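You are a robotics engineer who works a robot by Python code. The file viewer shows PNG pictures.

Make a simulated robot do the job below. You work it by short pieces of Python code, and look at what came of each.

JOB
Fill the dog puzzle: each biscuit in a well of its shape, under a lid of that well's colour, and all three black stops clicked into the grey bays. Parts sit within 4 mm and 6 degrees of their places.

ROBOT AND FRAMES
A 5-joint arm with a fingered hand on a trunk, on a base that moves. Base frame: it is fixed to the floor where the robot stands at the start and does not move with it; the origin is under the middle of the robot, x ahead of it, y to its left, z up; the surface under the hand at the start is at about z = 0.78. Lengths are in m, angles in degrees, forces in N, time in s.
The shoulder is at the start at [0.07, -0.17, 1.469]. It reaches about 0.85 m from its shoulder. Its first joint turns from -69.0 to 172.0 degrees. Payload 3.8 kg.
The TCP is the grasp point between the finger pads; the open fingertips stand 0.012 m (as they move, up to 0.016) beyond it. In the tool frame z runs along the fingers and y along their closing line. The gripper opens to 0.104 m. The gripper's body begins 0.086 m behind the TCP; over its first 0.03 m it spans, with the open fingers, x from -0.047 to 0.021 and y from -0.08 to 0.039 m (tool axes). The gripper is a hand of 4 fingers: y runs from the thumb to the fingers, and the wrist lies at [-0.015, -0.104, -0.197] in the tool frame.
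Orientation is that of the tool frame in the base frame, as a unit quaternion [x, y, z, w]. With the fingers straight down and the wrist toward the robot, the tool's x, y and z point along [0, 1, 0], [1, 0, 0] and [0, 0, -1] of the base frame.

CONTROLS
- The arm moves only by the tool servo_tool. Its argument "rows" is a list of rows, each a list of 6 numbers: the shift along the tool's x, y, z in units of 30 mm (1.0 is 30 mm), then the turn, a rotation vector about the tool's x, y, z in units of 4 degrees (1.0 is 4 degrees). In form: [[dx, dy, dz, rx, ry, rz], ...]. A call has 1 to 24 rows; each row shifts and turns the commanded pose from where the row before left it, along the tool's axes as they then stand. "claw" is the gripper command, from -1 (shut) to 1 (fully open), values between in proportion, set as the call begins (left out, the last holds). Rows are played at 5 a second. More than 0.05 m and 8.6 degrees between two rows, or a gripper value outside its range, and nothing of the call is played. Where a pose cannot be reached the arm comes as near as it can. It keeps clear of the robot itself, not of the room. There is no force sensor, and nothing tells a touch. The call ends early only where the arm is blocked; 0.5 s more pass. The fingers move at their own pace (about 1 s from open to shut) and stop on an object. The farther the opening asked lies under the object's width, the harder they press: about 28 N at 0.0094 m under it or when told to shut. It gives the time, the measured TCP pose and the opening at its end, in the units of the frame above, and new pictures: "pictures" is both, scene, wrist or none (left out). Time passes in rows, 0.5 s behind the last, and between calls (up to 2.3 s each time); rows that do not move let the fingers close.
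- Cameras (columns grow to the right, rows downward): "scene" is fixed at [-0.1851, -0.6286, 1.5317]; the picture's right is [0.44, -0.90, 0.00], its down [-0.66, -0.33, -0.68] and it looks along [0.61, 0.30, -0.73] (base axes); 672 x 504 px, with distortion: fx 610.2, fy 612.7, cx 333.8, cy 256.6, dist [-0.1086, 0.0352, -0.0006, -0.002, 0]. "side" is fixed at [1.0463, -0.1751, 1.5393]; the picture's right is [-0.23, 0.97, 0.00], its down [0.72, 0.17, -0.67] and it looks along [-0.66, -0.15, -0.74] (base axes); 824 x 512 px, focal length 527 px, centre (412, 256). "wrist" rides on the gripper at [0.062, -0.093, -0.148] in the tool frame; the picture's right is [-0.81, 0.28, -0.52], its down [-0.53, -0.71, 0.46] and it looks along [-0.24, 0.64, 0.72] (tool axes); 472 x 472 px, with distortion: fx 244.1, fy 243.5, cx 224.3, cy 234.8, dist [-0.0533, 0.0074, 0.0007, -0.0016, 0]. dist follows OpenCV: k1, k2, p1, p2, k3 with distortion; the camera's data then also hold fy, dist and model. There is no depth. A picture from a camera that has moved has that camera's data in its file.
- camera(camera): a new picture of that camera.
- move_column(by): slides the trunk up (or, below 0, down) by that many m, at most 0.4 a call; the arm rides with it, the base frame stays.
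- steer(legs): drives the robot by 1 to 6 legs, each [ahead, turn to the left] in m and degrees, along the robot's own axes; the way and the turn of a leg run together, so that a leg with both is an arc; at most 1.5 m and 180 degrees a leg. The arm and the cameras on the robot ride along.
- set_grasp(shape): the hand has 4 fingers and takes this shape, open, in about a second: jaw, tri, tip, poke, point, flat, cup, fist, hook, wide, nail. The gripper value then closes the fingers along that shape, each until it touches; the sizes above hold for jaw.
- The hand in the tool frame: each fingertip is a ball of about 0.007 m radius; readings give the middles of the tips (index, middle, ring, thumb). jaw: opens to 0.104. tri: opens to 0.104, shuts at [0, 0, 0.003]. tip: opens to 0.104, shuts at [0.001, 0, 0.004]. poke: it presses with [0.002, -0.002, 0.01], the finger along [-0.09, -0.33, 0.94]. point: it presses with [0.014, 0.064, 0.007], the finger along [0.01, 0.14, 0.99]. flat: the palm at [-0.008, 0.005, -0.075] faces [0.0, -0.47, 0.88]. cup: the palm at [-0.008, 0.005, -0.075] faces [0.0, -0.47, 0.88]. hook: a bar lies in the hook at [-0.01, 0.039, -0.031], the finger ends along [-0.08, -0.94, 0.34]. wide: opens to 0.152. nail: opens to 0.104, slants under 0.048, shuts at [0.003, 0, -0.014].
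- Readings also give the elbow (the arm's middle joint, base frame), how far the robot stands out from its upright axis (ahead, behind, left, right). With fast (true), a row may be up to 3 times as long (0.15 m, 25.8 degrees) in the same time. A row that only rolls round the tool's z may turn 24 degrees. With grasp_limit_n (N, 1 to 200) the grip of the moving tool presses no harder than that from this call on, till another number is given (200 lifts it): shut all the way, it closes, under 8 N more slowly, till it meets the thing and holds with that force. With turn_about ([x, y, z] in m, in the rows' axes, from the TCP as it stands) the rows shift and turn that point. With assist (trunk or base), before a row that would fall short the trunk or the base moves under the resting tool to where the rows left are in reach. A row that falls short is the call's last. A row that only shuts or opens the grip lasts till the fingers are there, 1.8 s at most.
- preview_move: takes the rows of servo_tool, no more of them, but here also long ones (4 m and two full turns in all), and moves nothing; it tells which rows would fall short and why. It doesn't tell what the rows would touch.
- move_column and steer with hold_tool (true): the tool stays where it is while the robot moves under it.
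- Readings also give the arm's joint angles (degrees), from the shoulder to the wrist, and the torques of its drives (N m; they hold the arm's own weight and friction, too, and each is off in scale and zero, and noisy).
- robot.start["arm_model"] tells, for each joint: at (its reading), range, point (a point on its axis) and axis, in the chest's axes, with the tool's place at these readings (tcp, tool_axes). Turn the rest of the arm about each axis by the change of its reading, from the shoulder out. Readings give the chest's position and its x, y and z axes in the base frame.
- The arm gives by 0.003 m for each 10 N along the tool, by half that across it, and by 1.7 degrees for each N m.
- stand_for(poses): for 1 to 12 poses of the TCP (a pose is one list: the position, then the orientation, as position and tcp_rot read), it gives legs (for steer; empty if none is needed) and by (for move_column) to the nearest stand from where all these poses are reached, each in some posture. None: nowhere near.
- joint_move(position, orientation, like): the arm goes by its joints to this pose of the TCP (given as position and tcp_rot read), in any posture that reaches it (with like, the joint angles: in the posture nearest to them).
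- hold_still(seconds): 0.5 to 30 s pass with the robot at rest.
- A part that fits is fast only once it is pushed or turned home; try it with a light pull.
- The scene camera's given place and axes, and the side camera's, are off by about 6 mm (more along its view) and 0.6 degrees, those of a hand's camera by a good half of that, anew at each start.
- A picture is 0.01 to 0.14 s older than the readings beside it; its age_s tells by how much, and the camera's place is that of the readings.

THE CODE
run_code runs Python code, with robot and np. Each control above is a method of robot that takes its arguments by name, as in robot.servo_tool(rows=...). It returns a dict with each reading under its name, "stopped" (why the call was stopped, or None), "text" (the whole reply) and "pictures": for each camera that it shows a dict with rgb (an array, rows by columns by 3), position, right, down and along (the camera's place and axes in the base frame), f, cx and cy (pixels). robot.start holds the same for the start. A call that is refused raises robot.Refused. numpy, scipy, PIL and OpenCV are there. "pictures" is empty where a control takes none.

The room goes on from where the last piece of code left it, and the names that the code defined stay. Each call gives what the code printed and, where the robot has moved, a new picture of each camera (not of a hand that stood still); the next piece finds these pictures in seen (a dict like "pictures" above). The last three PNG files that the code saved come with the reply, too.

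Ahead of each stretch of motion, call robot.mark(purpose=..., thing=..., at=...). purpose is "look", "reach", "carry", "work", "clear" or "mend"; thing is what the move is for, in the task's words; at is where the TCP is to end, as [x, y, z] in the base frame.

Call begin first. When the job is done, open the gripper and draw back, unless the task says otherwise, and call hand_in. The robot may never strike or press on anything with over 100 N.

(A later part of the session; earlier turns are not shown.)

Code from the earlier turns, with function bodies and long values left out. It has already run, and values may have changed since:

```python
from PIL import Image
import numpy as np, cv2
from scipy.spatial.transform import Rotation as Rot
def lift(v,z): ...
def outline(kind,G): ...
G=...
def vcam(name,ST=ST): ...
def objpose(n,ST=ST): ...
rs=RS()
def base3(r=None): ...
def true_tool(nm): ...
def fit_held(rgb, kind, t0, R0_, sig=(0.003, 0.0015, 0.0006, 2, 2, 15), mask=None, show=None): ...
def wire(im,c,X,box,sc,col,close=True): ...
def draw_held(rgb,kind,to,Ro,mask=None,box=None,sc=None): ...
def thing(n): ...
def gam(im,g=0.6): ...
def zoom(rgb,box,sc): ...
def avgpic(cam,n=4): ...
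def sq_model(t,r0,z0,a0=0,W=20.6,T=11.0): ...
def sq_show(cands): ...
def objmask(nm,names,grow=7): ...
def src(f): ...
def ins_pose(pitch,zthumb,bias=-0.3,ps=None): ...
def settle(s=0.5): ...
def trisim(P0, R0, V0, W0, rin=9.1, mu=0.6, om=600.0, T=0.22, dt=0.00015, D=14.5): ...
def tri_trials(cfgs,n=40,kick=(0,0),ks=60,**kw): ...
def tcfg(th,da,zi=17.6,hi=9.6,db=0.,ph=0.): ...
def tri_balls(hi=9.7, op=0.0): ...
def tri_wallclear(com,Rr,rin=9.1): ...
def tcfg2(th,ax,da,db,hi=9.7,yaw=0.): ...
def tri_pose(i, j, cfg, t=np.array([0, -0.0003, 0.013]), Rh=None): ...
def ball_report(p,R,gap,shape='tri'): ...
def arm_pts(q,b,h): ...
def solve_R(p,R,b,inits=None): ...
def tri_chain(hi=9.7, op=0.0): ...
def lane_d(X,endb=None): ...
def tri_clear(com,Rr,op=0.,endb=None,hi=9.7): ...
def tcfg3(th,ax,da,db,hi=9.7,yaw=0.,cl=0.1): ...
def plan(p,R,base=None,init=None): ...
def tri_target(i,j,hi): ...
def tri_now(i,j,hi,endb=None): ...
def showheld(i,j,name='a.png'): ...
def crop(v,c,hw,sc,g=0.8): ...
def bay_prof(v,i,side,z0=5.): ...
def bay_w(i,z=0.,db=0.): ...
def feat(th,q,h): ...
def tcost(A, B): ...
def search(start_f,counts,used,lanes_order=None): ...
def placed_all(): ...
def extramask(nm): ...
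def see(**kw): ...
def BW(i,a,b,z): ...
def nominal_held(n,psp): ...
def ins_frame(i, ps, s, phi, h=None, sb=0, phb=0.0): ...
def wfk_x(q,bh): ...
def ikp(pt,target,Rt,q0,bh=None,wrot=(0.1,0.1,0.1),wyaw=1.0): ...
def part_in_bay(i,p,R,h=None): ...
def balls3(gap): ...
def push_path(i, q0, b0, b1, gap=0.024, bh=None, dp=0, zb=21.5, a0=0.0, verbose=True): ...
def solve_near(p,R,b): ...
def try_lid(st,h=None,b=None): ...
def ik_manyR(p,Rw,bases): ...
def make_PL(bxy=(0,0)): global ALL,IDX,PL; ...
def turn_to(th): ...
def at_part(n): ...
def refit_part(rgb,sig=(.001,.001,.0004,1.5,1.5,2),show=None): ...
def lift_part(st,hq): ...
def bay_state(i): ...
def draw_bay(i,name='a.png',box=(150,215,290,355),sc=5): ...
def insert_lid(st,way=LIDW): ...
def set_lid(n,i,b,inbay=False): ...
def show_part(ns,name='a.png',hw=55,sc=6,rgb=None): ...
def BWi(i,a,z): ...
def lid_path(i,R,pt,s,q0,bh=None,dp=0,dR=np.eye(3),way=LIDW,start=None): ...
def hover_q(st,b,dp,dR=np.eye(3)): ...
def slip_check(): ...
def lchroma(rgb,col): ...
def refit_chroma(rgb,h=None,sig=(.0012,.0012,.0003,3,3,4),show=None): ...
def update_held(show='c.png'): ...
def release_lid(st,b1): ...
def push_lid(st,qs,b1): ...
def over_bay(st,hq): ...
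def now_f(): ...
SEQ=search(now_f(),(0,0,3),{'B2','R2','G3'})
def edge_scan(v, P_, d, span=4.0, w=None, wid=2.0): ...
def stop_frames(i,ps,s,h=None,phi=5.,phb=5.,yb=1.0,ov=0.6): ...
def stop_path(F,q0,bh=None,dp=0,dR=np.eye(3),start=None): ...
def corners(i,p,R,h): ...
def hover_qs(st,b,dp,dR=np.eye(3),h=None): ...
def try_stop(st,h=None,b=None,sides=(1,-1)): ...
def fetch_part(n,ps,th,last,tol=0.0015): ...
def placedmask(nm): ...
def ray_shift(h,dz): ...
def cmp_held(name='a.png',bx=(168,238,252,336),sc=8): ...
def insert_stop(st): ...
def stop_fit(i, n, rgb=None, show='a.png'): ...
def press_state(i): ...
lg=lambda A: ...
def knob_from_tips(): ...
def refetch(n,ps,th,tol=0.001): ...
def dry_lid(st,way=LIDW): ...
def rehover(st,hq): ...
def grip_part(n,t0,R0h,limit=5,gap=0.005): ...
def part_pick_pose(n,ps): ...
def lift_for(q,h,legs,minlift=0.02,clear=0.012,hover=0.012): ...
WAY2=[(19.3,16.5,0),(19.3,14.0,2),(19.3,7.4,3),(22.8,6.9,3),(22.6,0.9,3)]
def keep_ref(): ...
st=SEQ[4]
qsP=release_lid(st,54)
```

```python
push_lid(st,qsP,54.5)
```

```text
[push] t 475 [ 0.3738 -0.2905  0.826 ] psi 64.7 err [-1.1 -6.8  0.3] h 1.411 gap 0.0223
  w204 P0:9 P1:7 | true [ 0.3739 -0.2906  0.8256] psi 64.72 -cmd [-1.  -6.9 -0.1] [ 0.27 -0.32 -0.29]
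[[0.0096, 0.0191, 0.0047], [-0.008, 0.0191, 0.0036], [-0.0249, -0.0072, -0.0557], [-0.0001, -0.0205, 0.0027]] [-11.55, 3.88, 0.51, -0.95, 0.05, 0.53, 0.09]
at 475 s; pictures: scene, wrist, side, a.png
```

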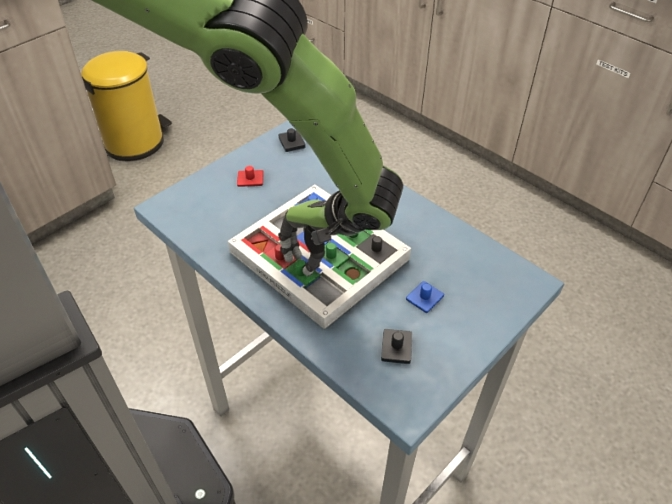

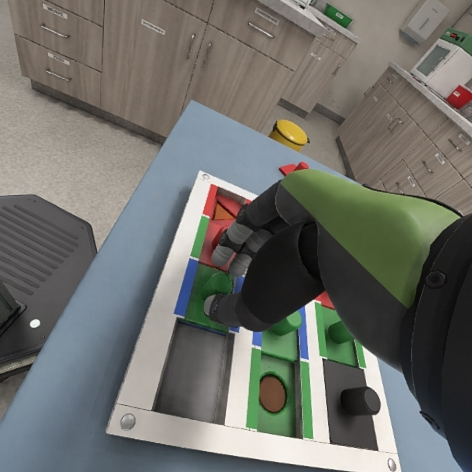

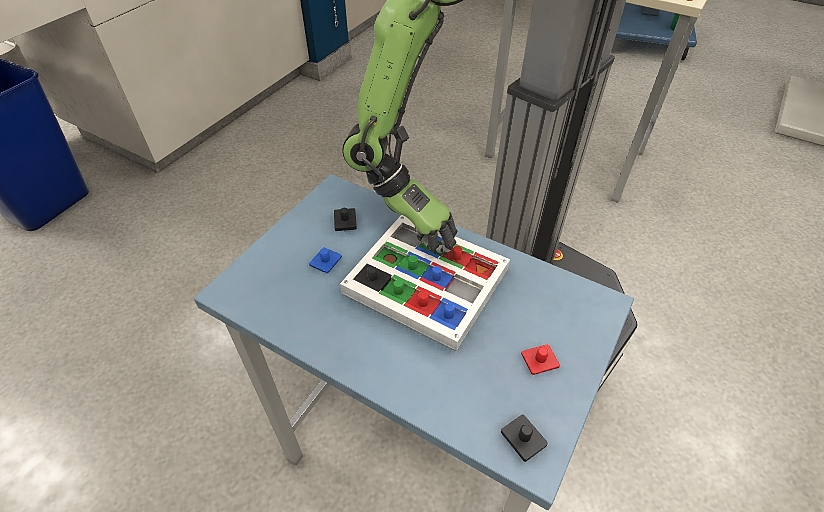

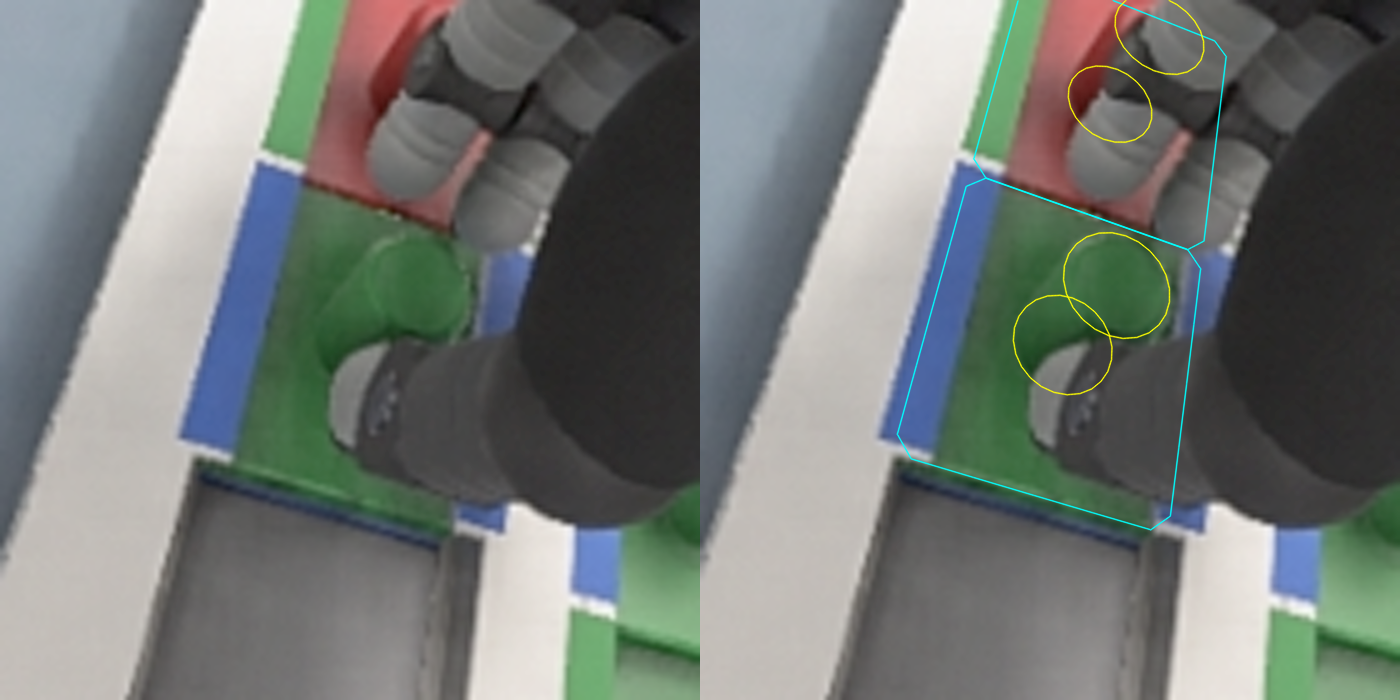

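```python
st=SEQ[5]; print(st); rs.dp0=np.array([-0.0012,-0.007,0.0008]); try_lid(st)
t0,R0h=fetch_part(st['n'],st['psp'],st['thp'],thing('G2'),tol=0.001)
```

```text
{'n': 'R1', 'lane': 1, 'thp': np.float64(62.5), 'psp': np.float64(83.15562030528173), 'th': np.float64(30.0), 'ps': np.int64(35), 's': -1}
side 1 h 1.320 margin 3.9 [[-7.7, 4.9, -0.6], [0.2, 7.8, 0.0], [1.0, 7.2, 0.1], [3.1, 4.8, 0.2]]
push with index ball z 21.8..23.2, over top >2.4, others >1.1, lean <9.7, margin 3.0, xy err 0.10
side -1 h 1.364 margin 18.1 [[-0.5, -7.2, 0.0], [0.2, -8.3, -0.0], [0.1, -8.1, -0.0], [0.4, -8.8, -0.0]]
push with index ball z 21.5..22.6, over top >2.4, others >1.0, lean <11.6, margin 12.9, xy err 0.11
R1 clearance [(82.2, 'P'), (89.1, 'K1')]
[col] t 476 [ 0.3744 -0.29    0.8513] psi 64.7 err [-0.5 -6.3  0.6] h 1.436 gap 0.0223
[swing] t 479 [ 0.5577 -0.0769  0.9077] psi 83.3 err [ 0.3 -6.4  0.8] h 1.436 gap 0.0289
  w205 K1:6 R1:8 P1:7 | true [ 0.5575 -0.0782  0.9082] psi 83.39 -cmd [ 0.1 -7.7  1.3] [0.29 0.15 0.23]
part check (array([-0.36,  0.54, -0.  ]), array([0.13, 0.12, 0.  ]), 1)
correction mm [-1.34  0.72] deg -0.23
[centre] t 479 [ 0.5556 -0.0761  0.905 ] psi 82.7 err [-0.4 -6.4 -0.7] h 1.436 gap 0.0289
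[col] t 481 [ 0.5565 -0.0767  0.8066] psi 82.9 err [ 0.5 -7.   0.9] h 1.336 gap 0.0289
  w206 K1:6 R1:8 | true [ 0.5572 -0.0778  0.8075] psi 82.89 -cmd [ 1.1 -8.   1.9] [ 0.53  0.28 -0.04]
part in tool [ 1.   1.9 25.6] 0.0289
at 481 s; pictures: scene, wrist, side, a.png
```

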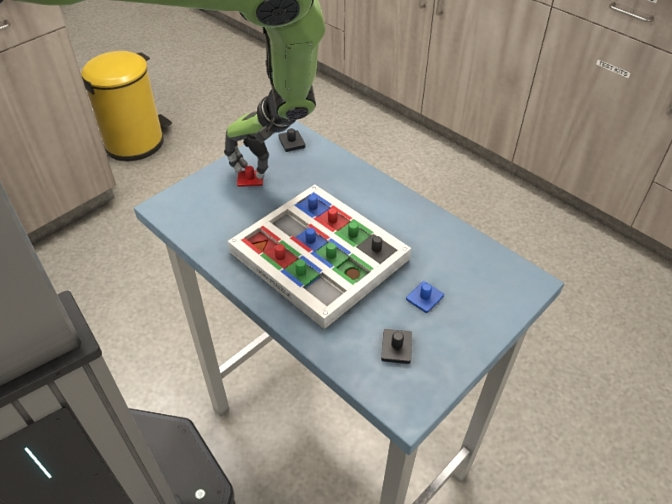

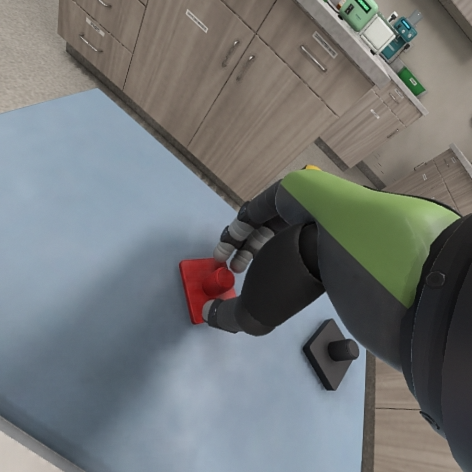

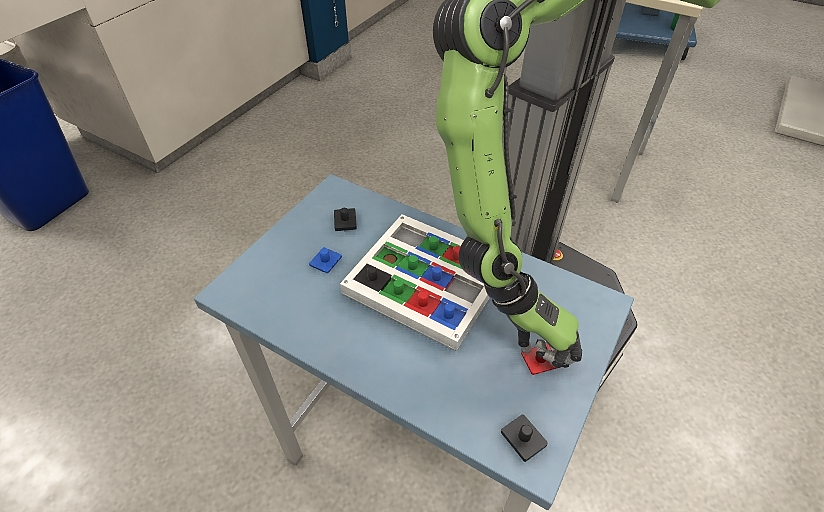

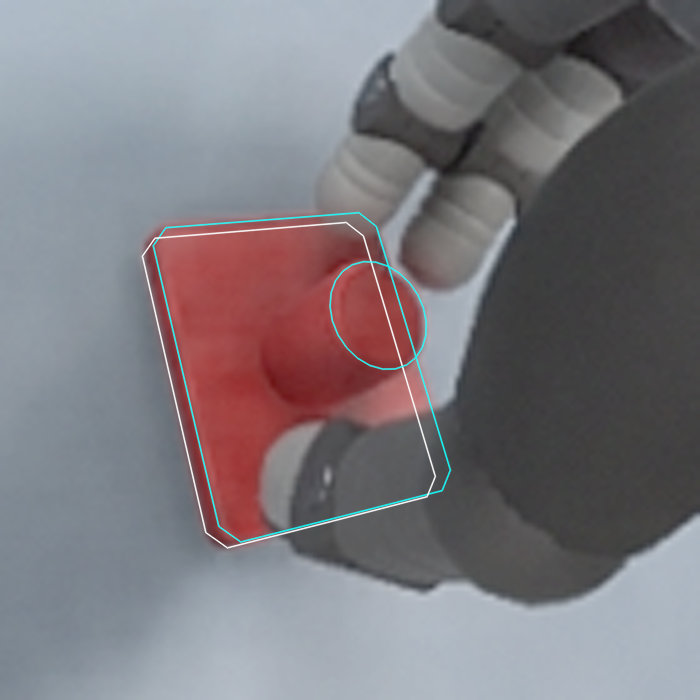

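```python
good=grip_part(st['n'],t0,R0h); try_lid(st,rs.held)
if good:
    rs.dp0=np.array([0.001,-0.002,0.0]); ok=lift_part(st,hover_q); print(ok,rs.r['fingertips'],rs.r['finger_gap']); refit_chroma(rs.rgb_l,show='c.png')
```

```text
[grip] t 483 [ 0.5565 -0.0767  0.8063] psi 82.8 err [ 0.5 -7.   0.6] h 1.336 gap 0.0129
[0.0087, 0.0137, 0.0035] [-0.0093, 0.0122, 0.0046] [0.0001, -0.0122, 0.003]
knob from tips [ 0.6  2.  14.2]
held lid t mm [ 0.83  1.91 25.53] change [ 0.46  0.12 -0.04] [-0.26 -0.    0.02] sd [0.24 0.25 0.28] [0.43 0.44 0.27] rms 7.8
fingers have travel to spare: True
side 1 h 1.321 margin 3.8 [[-7.9, 4.8, -0.6], [0.2, 7.8, 0.0], [1.0, 7.2, 0.1], [3.1, 4.7, 0.2]]
push with index ball z 21.8..23.1, over top >2.4, others >1.1, lean <9.5, margin 3.1, xy err 0.10
side -1 h 1.365 margin 18.1 [[-0.5, -7.2, 0.0], [0.2, -8.3, -0.0], [0.1, -8.1, -0.0], [0.4, -8.8, -0.0]]
push with index ball z 21.5..22.7, over top >2.4, others >1.0, lean <11.9, margin 13.2, xy err 0.11
lift 0.078 to 1.414 clear (np.float64(0.020163399742246402), 'G1')
[col] t 484 [ 0.5561 -0.0767  0.8835] psi 82.9 err [ 0.1 -7.   0.8] h 1.413 gap 0.0128
held lid t mm [ 1.01  1.36 25.67] change [-0.58  0.13  0.13] [ 1.75  1.93 -0.95] sd [0.27 0.23 0.3 ] [0.55 0.69 0.19] rms 7.4
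True [[0.0087, 0.0137, 0.0035], [-0.0093, 0.0122, 0.0046], [-0.0253, -0.0058, -0.0613], [0.0001, -0.0122, 0.003]] 0.0128
held lid t mm [ 0.78  1.26 25.65] change [-0.34  0.2  -0.03] [0.78 0.31 0.12] sd [0.24 0.21 0.25] [0.42 0.54 0.14] rms 7.5
at 484 s; pictures: scene, wrist, side, a.png, b.png, c.png
```

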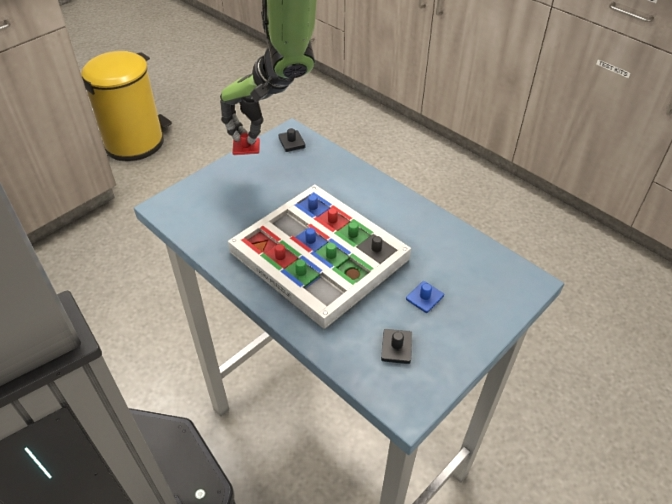

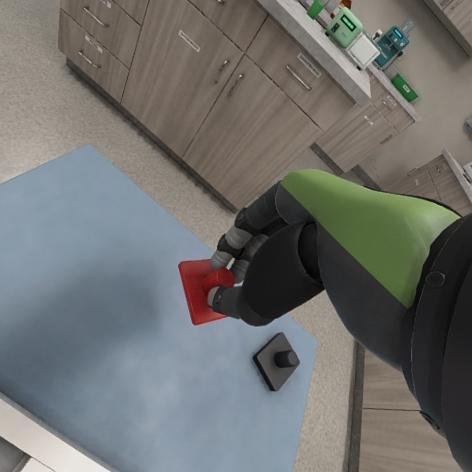

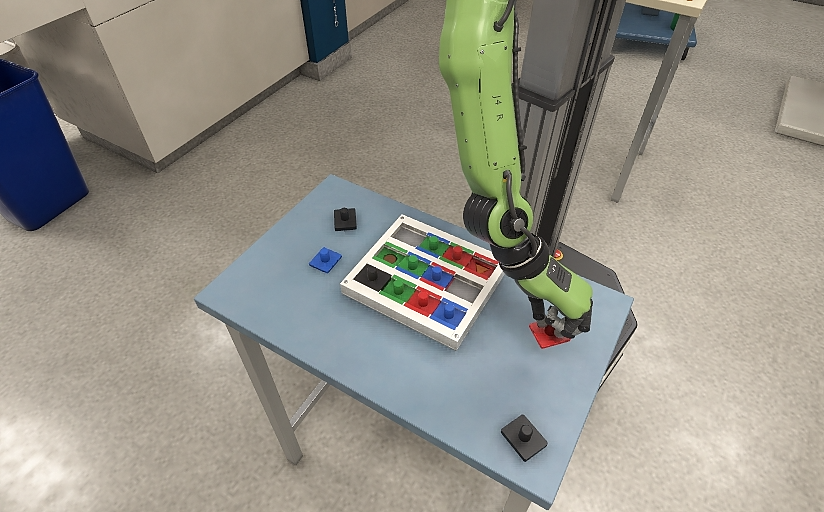

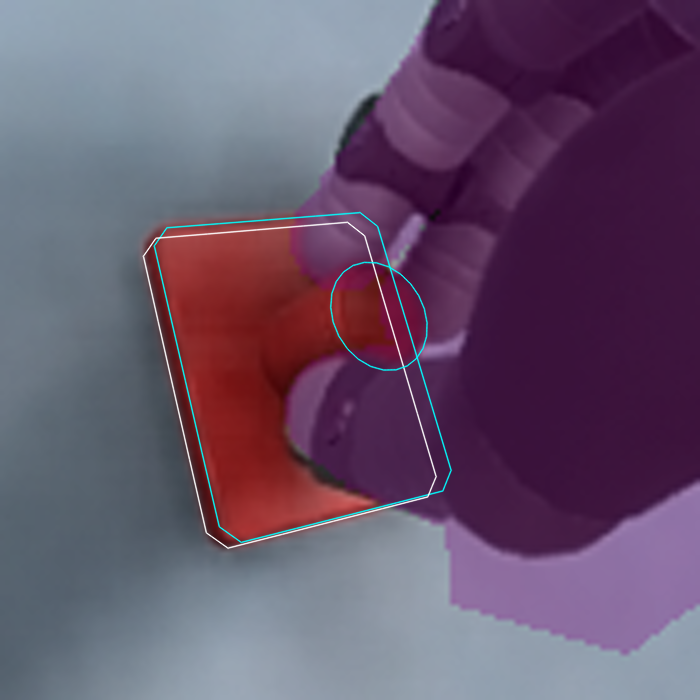

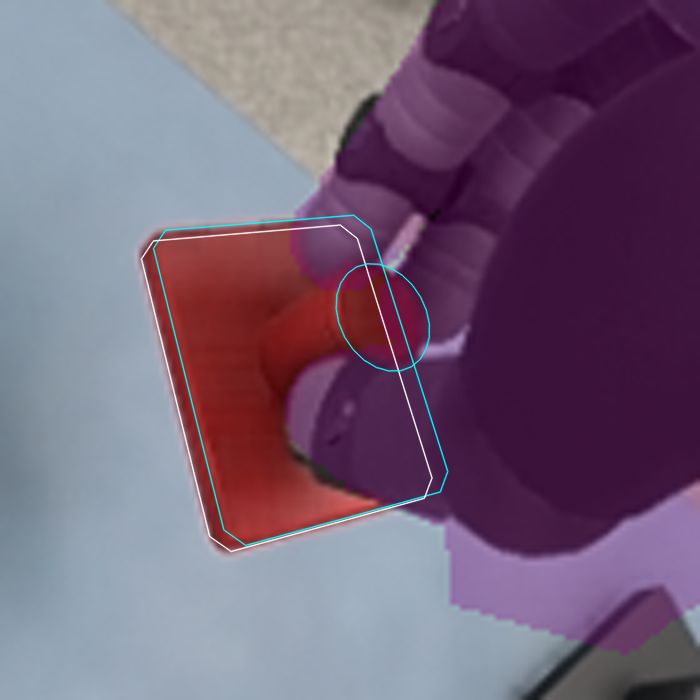

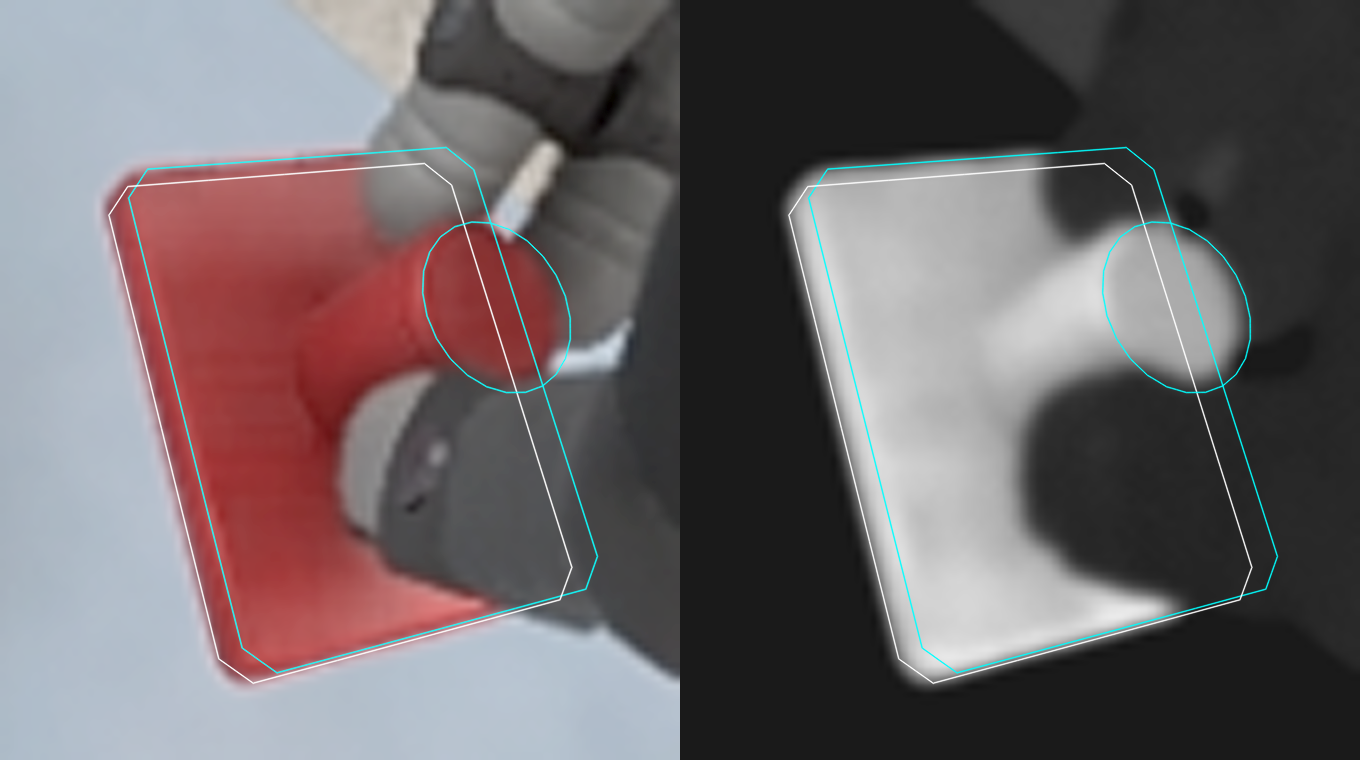

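```python
h=rs.held
tg,Rg=fit_held(rs.rgb_l,'lid',np.r_[h['t'][:2],0.0253],R0h,(.001,.001,.0003,.4,.4,5))
Image.fromarray(np.hstack([gam(draw_held(x,'lid',tg,Rg,box=(165,240,250,335),sc=8),0.6) for x in (rs.rgb_g,rs.rgb_l)])).save('b.png')
```

```text
held lid t mm [ 0.76  1.5  25.36] change [-0.29  0.28  0.05] [ 0.32  0.08 -0.78] sd [0.22 0.21 0.24] [0.32 0.34 0.16] rms 7.4
at 484 s; pictures: b.png
```

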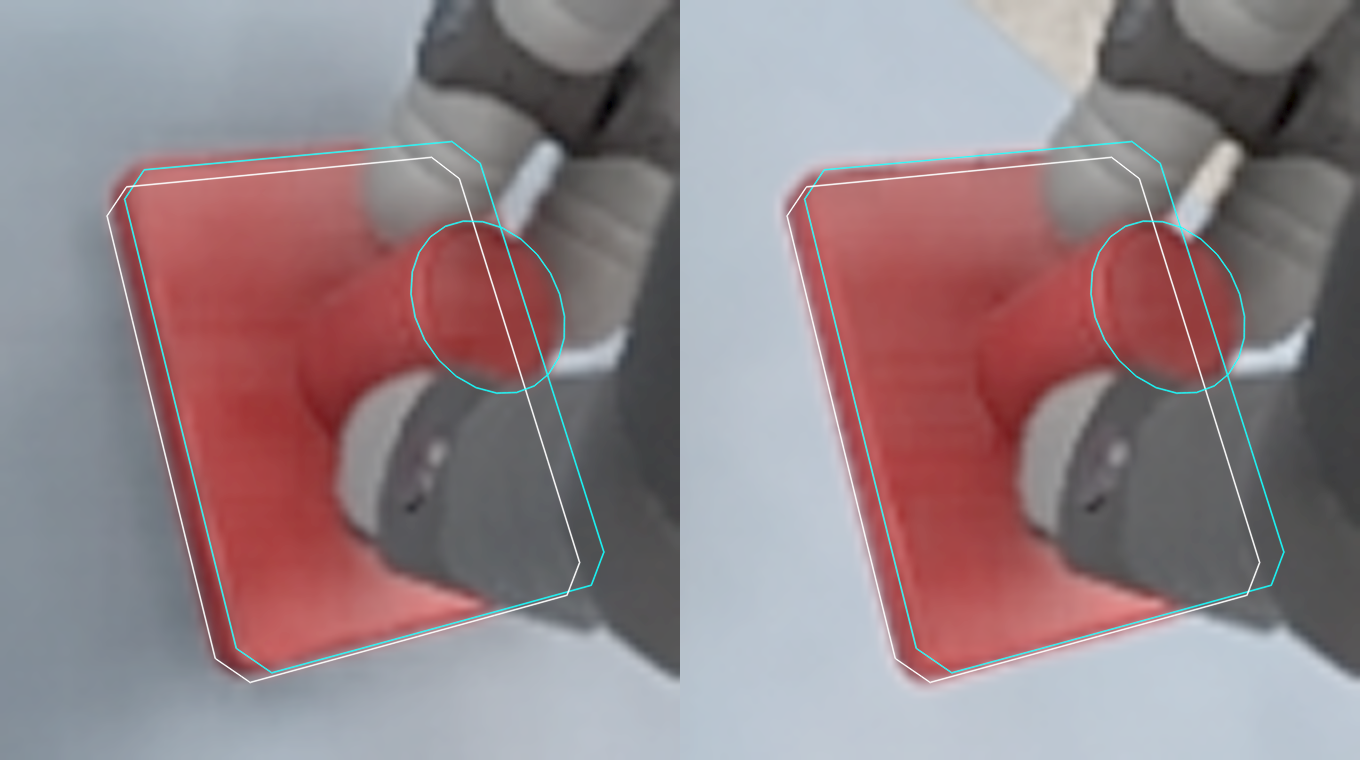

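```python
h=rs.held; h['t']=(2*tg+h['t'])/3; h['R']=Rot.from_matrix([Rg,Rg,h['R']]).mean().as_matrix(); h.pop('ref',None)
rs.dp0=np.array([0.0005,-0.003,0.0])
over_bay(st,hover_q); dry_lid(st); print(rs.r['fingertips'],rs.r['finger_gap'])
```

```text
[steer] t 486 [ 0.4271 -0.366   0.8825] psi 50.0 err [-0.7 -5.2 -0.2] h 1.413 gap 0.0128
base [ 0.0035  0.0024 29.7236] [0.0035, 0.0024, 29.5]
[swing] t 488 [ 0.455  -0.2227  0.8801] psi 34.6 err [-1.6 -6.2 -0.3] h 1.413 gap 0.0128
  w207 K1:6 P0:8 P1:9 | true [ 0.4556 -0.2233  0.881 ] psi 34.48 -cmd [-1.  -6.8  0.7] [0.27 0.17 0.21]
off [-1.5 -3.8  0.7] trunk off nominal 1.9
[col] t 489 [ 0.4553 -0.2224  0.8443] psi 34.6 err [-1.4 -6.   0.9] h 1.376 gap 0.0128
  w208 K1:7 P0:8 P1:9 | true [ 0.4555 -0.2235  0.8443] psi 34.52 -cmd [-1.2 -7.1  0.9] [0.33 0.1  0.25]
held lid t mm [ 0.79  1.21 25.46] change [-0.52  0.32 -0.01] [1.53 1.24 0.09] sd [0.23 0.2  0.14] [0.41 0.52 0.14] rms 7.5
held lid t mm [ 0.35  1.62 25.42] change [ 0.38 -0.06 -0.02] [-1.28 -2.19  0.08] sd [0.27 0.24 0.15] [0.64 0.76 0.25] rms 8.8
moved in grip [-0.44  0.42 -0.04] [-1.28 -2.19  0.08]
part in bay (across, along, up) [ 2.51 -2.98 19.88] rot [-0.39 -9.67  0.18]
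0 [[2.5, -3.0, 19.9], [-0.4, -9.7, 0.2]] [[23.8, 24.4, 23.3], [24.0, -30.2, 23.7], [-19.0, 24.2, 16.0], [-18.8, -30.3, 16.4]]
1 [[2.3, -2.1, 17.6], [0.7, -9.4, -0.1]] [[23.8, 25.1, 21.5], [23.7, -29.4, 20.8], [-19.1, 25.2, 14.5], [-19.1, -29.3, 13.8]]
2 [[2.2, -1.1, 15.6], [0.9, -9.7, -0.1]] [[23.6, 26.1, 19.6], [23.6, -28.4, 18.8], [-19.2, 26.2, 12.3], [-19.2, -28.3, 11.5]]
4 [[2.0, 0.8, 11.4], [1.1, -10.4, -0.1]] [[23.4, 28.0, 15.8], [23.4, -26.5, 14.8], [-19.3, 28.1, 8.0], [-19.3, -26.4, 7.0]]
7 [[-1.4, 0.8, 10.8], [1.0, -10.2, -0.1]] [[19.9, 28.0, 15.1], [19.9, -26.5, 14.2], [-22.8, 28.1, 7.5], [-22.8, -26.4, 6.5]]
10 [[-1.3, 0.8, 5.1], [1.2, -10.8, -0.1]] [[20.0, 28.0, 9.7], [20.0, -26.6, 8.6], [-22.6, 28.1, 1.5], [-22.6, -26.4, 0.4]]
margin 20.1
best trunk 1.356 now 1.376
[[0.0087, 0.0137, 0.0035], [-0.0093, 0.0122, 0.0046], [-0.0253, -0.0058, -0.0613], [0.0001, -0.0122, 0.003]] 0.0128
at 490 s; pictures: scene, wrist, side, c.png, a.png
```

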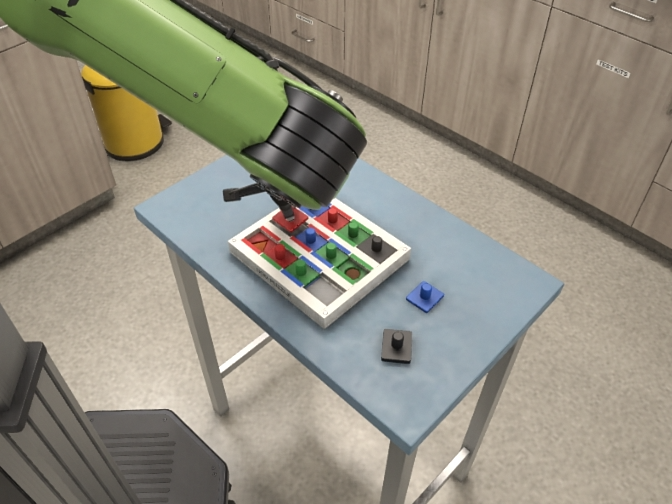

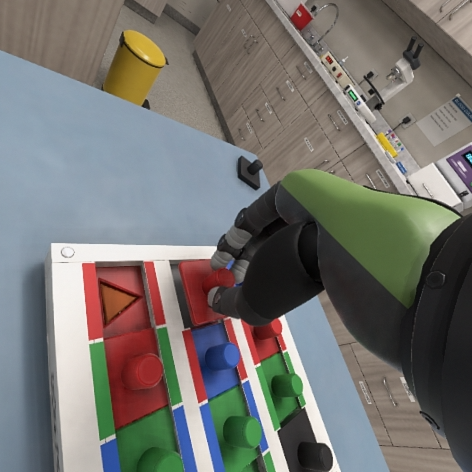

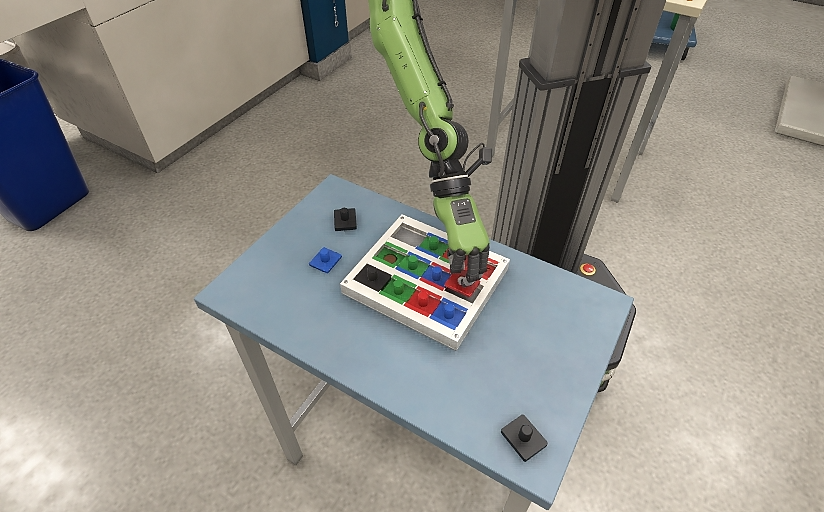

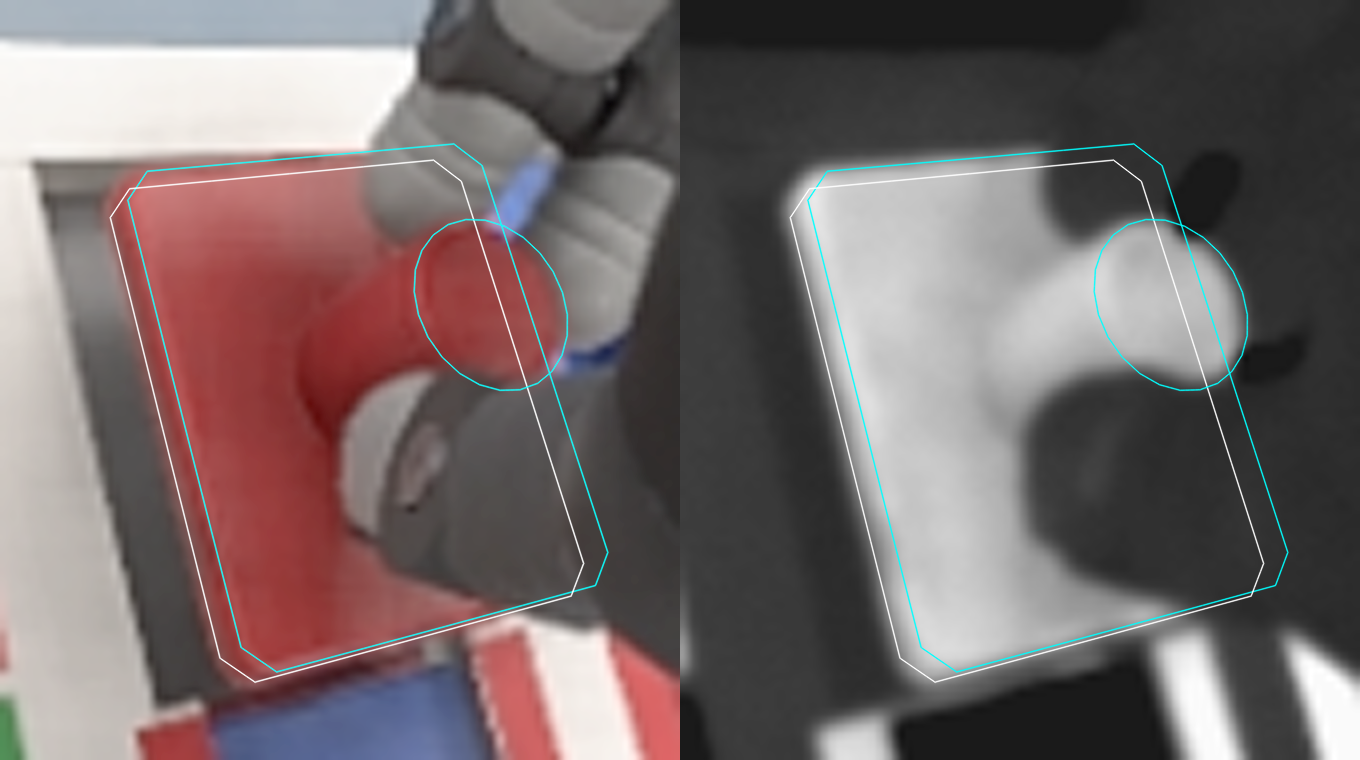

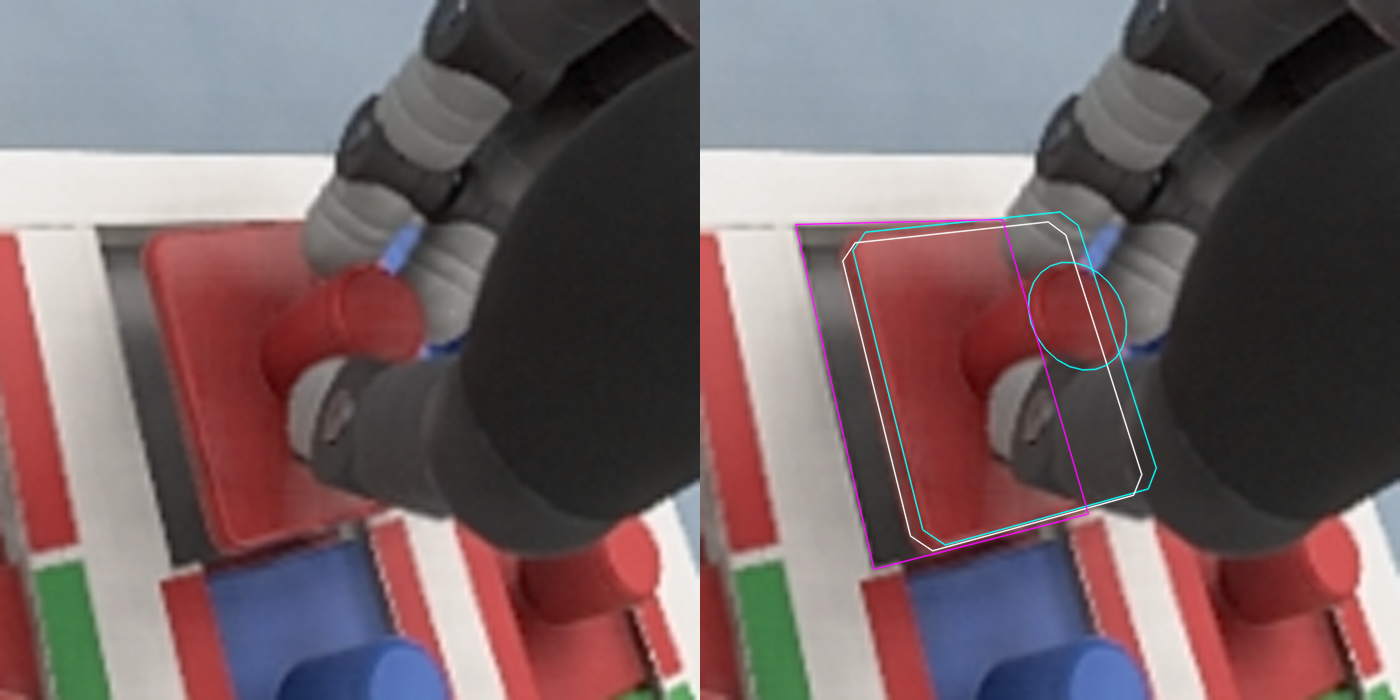

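```python
keep_ref(); dry_lid(st,WAY2); insert_lid(st,WAY2)
```

```text
0 [[1.9, -3.0, 19.8], [-0.1, -7.2, 0.3]] [[23.3, 24.3, 22.4], [23.6, -30.2, 22.5], [-19.8, 24.1, 17.0], [-19.5, -30.4, 17.1]]
1 [[2.0, -1.1, 18.5], [-0.2, -7.6, 0.0]] [[23.5, 26.2, 21.2], [23.5, -28.4, 21.4], [-19.5, 26.2, 15.5], [-19.5, -28.4, 15.7]]
2 [[2.2, 0.9, 17.1], [-0.0, -7.9, 0.0]] [[23.7, 28.1, 20.1], [23.7, -26.4, 20.1], [-19.3, 28.1, 14.1], [-19.3, -26.4, 14.1]]
4 [[2.2, 0.9, 12.8], [0.2, -8.3, -0.0]] [[23.6, 28.1, 16.0], [23.6, -26.4, 15.9], [-19.3, 28.1, 9.8], [-19.3, -26.4, 9.6]]
7 [[-0.2, 0.9, 10.3], [0.2, -8.4, -0.0]] [[21.3, 28.1, 13.6], [21.3, -26.4, 13.4], [-21.6, 28.1, 7.2], [-21.6, -26.4, 7.1]]
11 [[-1.2, 0.8, 4.3], [0.4, -8.9, -0.0]] [[20.3, 28.1, 7.8], [20.3, -26.5, 7.5], [-22.6, 28.1, 1.2], [-22.6, -26.4, 0.8]]
margin 20.1
best trunk 1.372 now 1.376
[[2.2, 0.9, 12.8], [0.2, -8.3, -0.0]] [[-0.2, 0.9, 10.3], [0.2, -8.4, -0.0]] [[-1.2, 0.8, 4.3], [0.4, -8.9, -0.0]] margin 20.1
[insert] t 492 [ 0.4524 -0.2177  0.8285] psi 34.0 err [-1.7 -5.9  0.7] h 1.376 gap 0.0121
  w209 K1:7 P0:8 P1:7 | true [ 0.4534 -0.2183  0.8288] psi 33.93 -cmd [-0.7 -6.5  1. ] [ 0.11  0.15 -0.15]
part in bay (across, along, up) [-0.9   1.36  4.44] rot [ 0.11 -8.89 -0.43]
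[[0.0091, 0.013, 0.0044], [-0.0092, 0.0118, 0.003], [-0.0256, -0.006, -0.0629], [0.0003, -0.0145, 0.0034]] [-2.12, 5.36, 0.7, 3.24, 0.02, 0.49, 0.08]
at 492 s; pictures: scene, wrist, side, a.png
```

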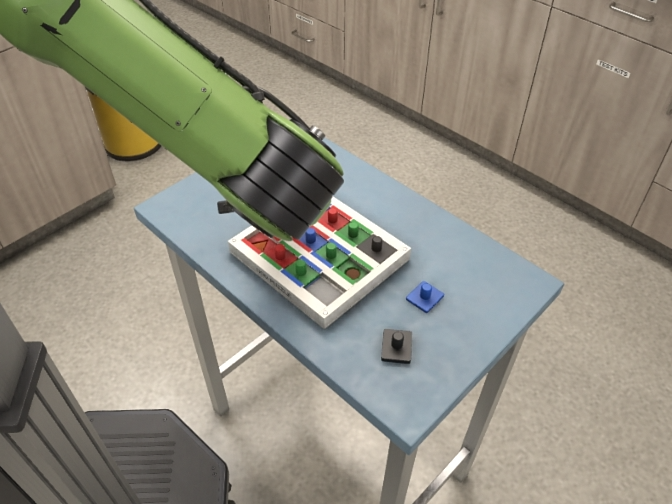

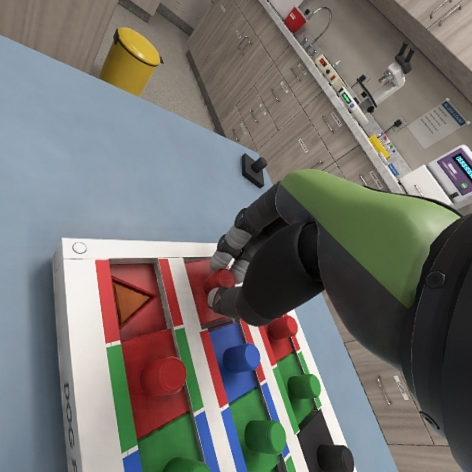

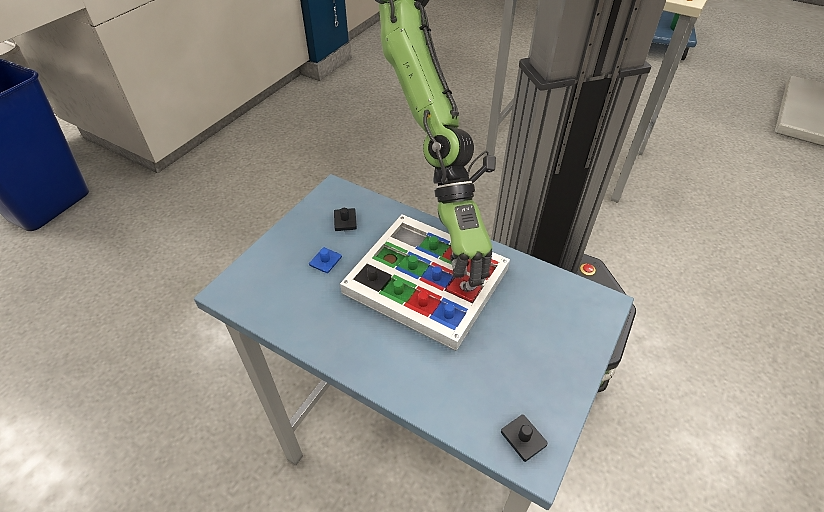

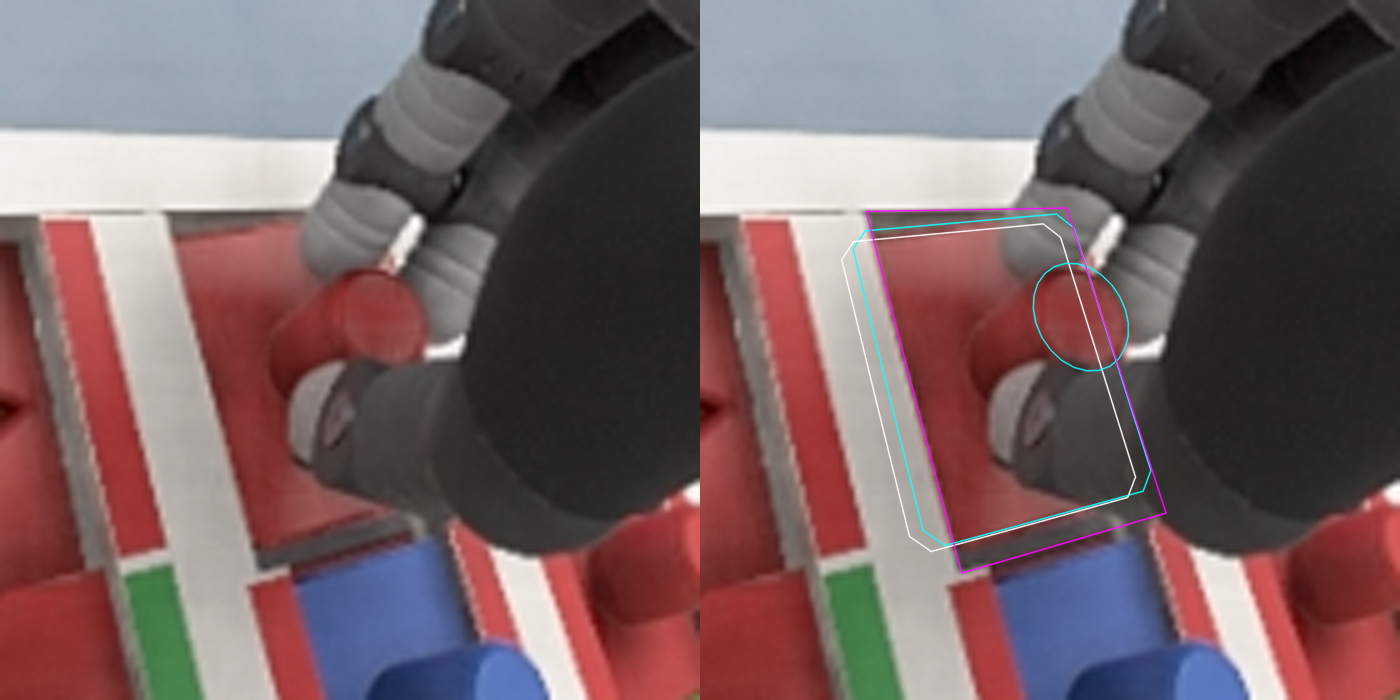

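```python
As=avgpic('side',6); bx=np.array((425,255,505,320)); im0=np.ascontiguousarray(gam(zoom(As,tuple(bx),9),0.75)); im=im0.copy(); c=vcam('side0')
pT,RT=true_tool(rs.view); h=rs.held; o,t=outline('lid',G); wire(im,c,(lift(o,t)@h['R'].T+h['t'])@RT.T+pT,bx,9,(0,255,255))
wire(im,c,np.array([BW(1,a,b,10.2) for a,b in((22.4,27.9),(22.4,-27.9),(-22.4,-27.9),(-22.4,27.9))]),bx,9,(255,0,255))
Image.fromarray(np.hstack([im0,im])).save('b.png')
```

```text
at 492 s; pictures: b.png
```

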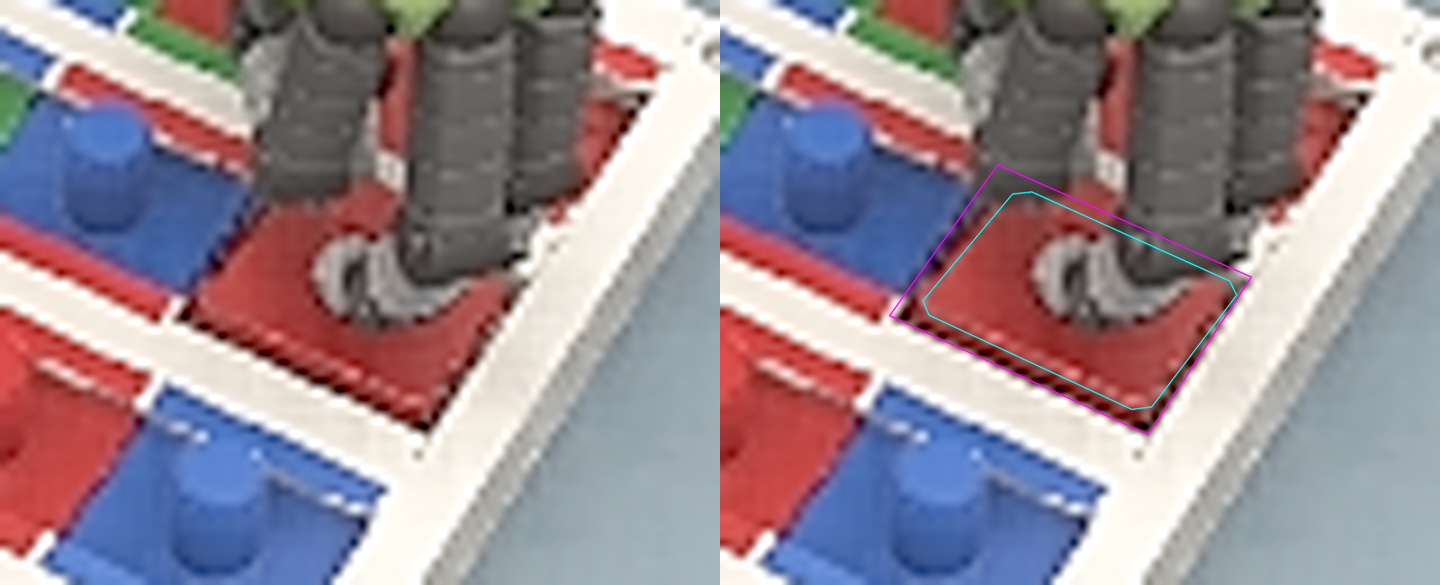

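```python
qsP=release_lid(st,54.0)
```

```text
push with index ball z 21.5..22.9, over top >2.4, others >0.9, lean <14.5, margin 15.8, xy err 0.12
[release] t 493 [ 0.4522 -0.2203  0.8251] psi 39.8 err [-2.7 -5.1  0.8] h 1.376 gap 0.0211
  w210 K1:8 P0:8 P1:8 | true [ 0.4537 -0.2211  0.8251] psi 39.70 -cmd [-1.2 -5.9  0.8] [ 0.57  0.11 -0.08]
at 493 s; pictures: scene, wrist, side, a.png
```

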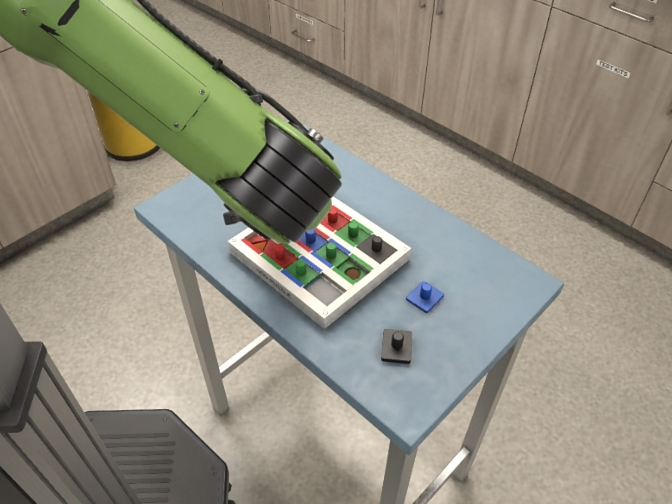

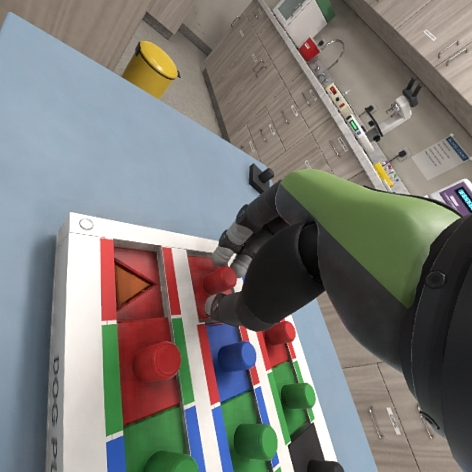

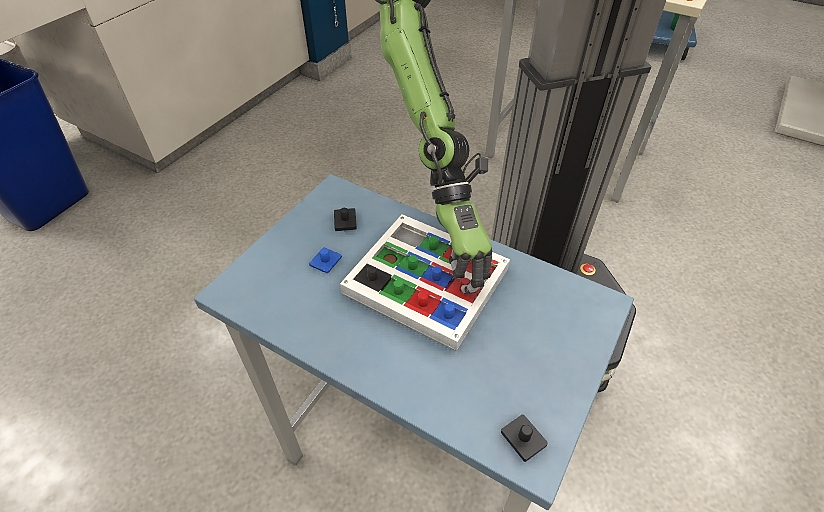

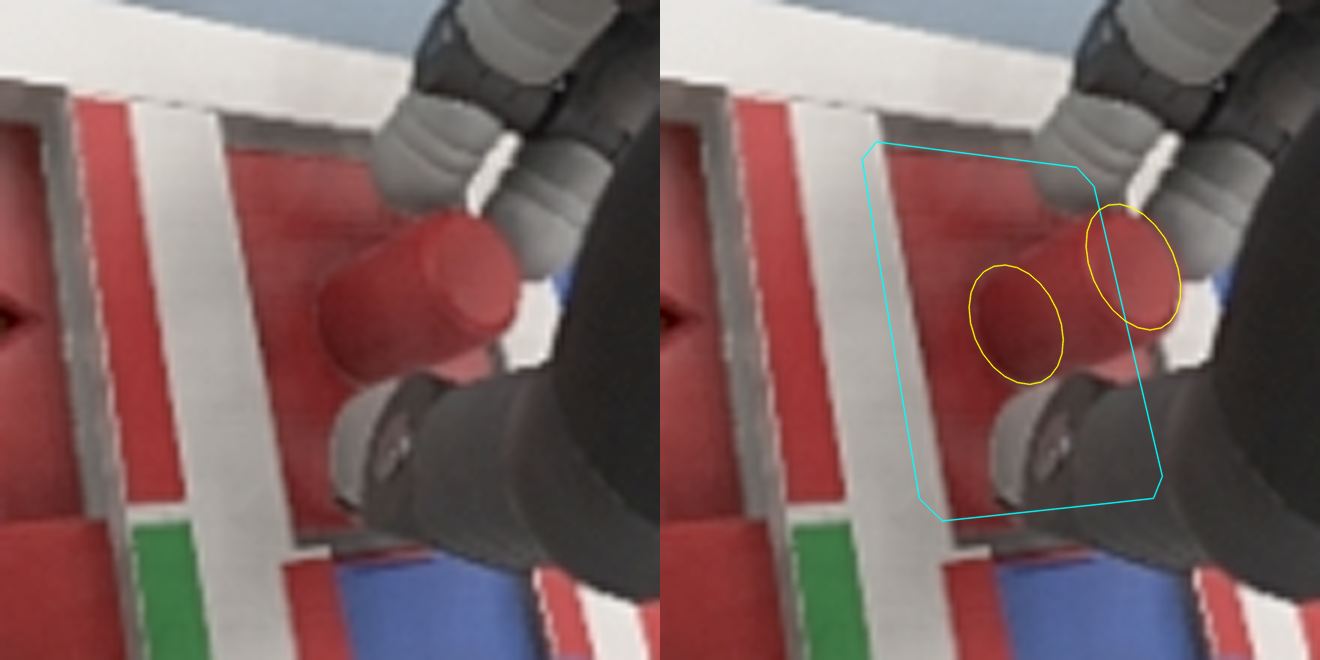

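```python
As=avgpic('side',6); im0=np.ascontiguousarray(gam(zoom(As,tuple(bx),9),0.75)); im=im0.copy(); c=vcam('side0')
for n in ('R1','B1','B2'):
    Ro,to=objpose(n); wire(im,c,lift(o,t)@Ro.T+to,bx,9,(0,255,255))
wire(im,c,np.array([BW(1,a,b,10.2) for a,b in((22.4,27.9),(22.4,-27.9),(-22.4,-27.9),(-22.4,27.9))]),bx,9,(255,0,255))
Image.fromarray(np.hstack([im0,im])).save('b.png')
```

```text
at 493 s; pictures: b.png
```

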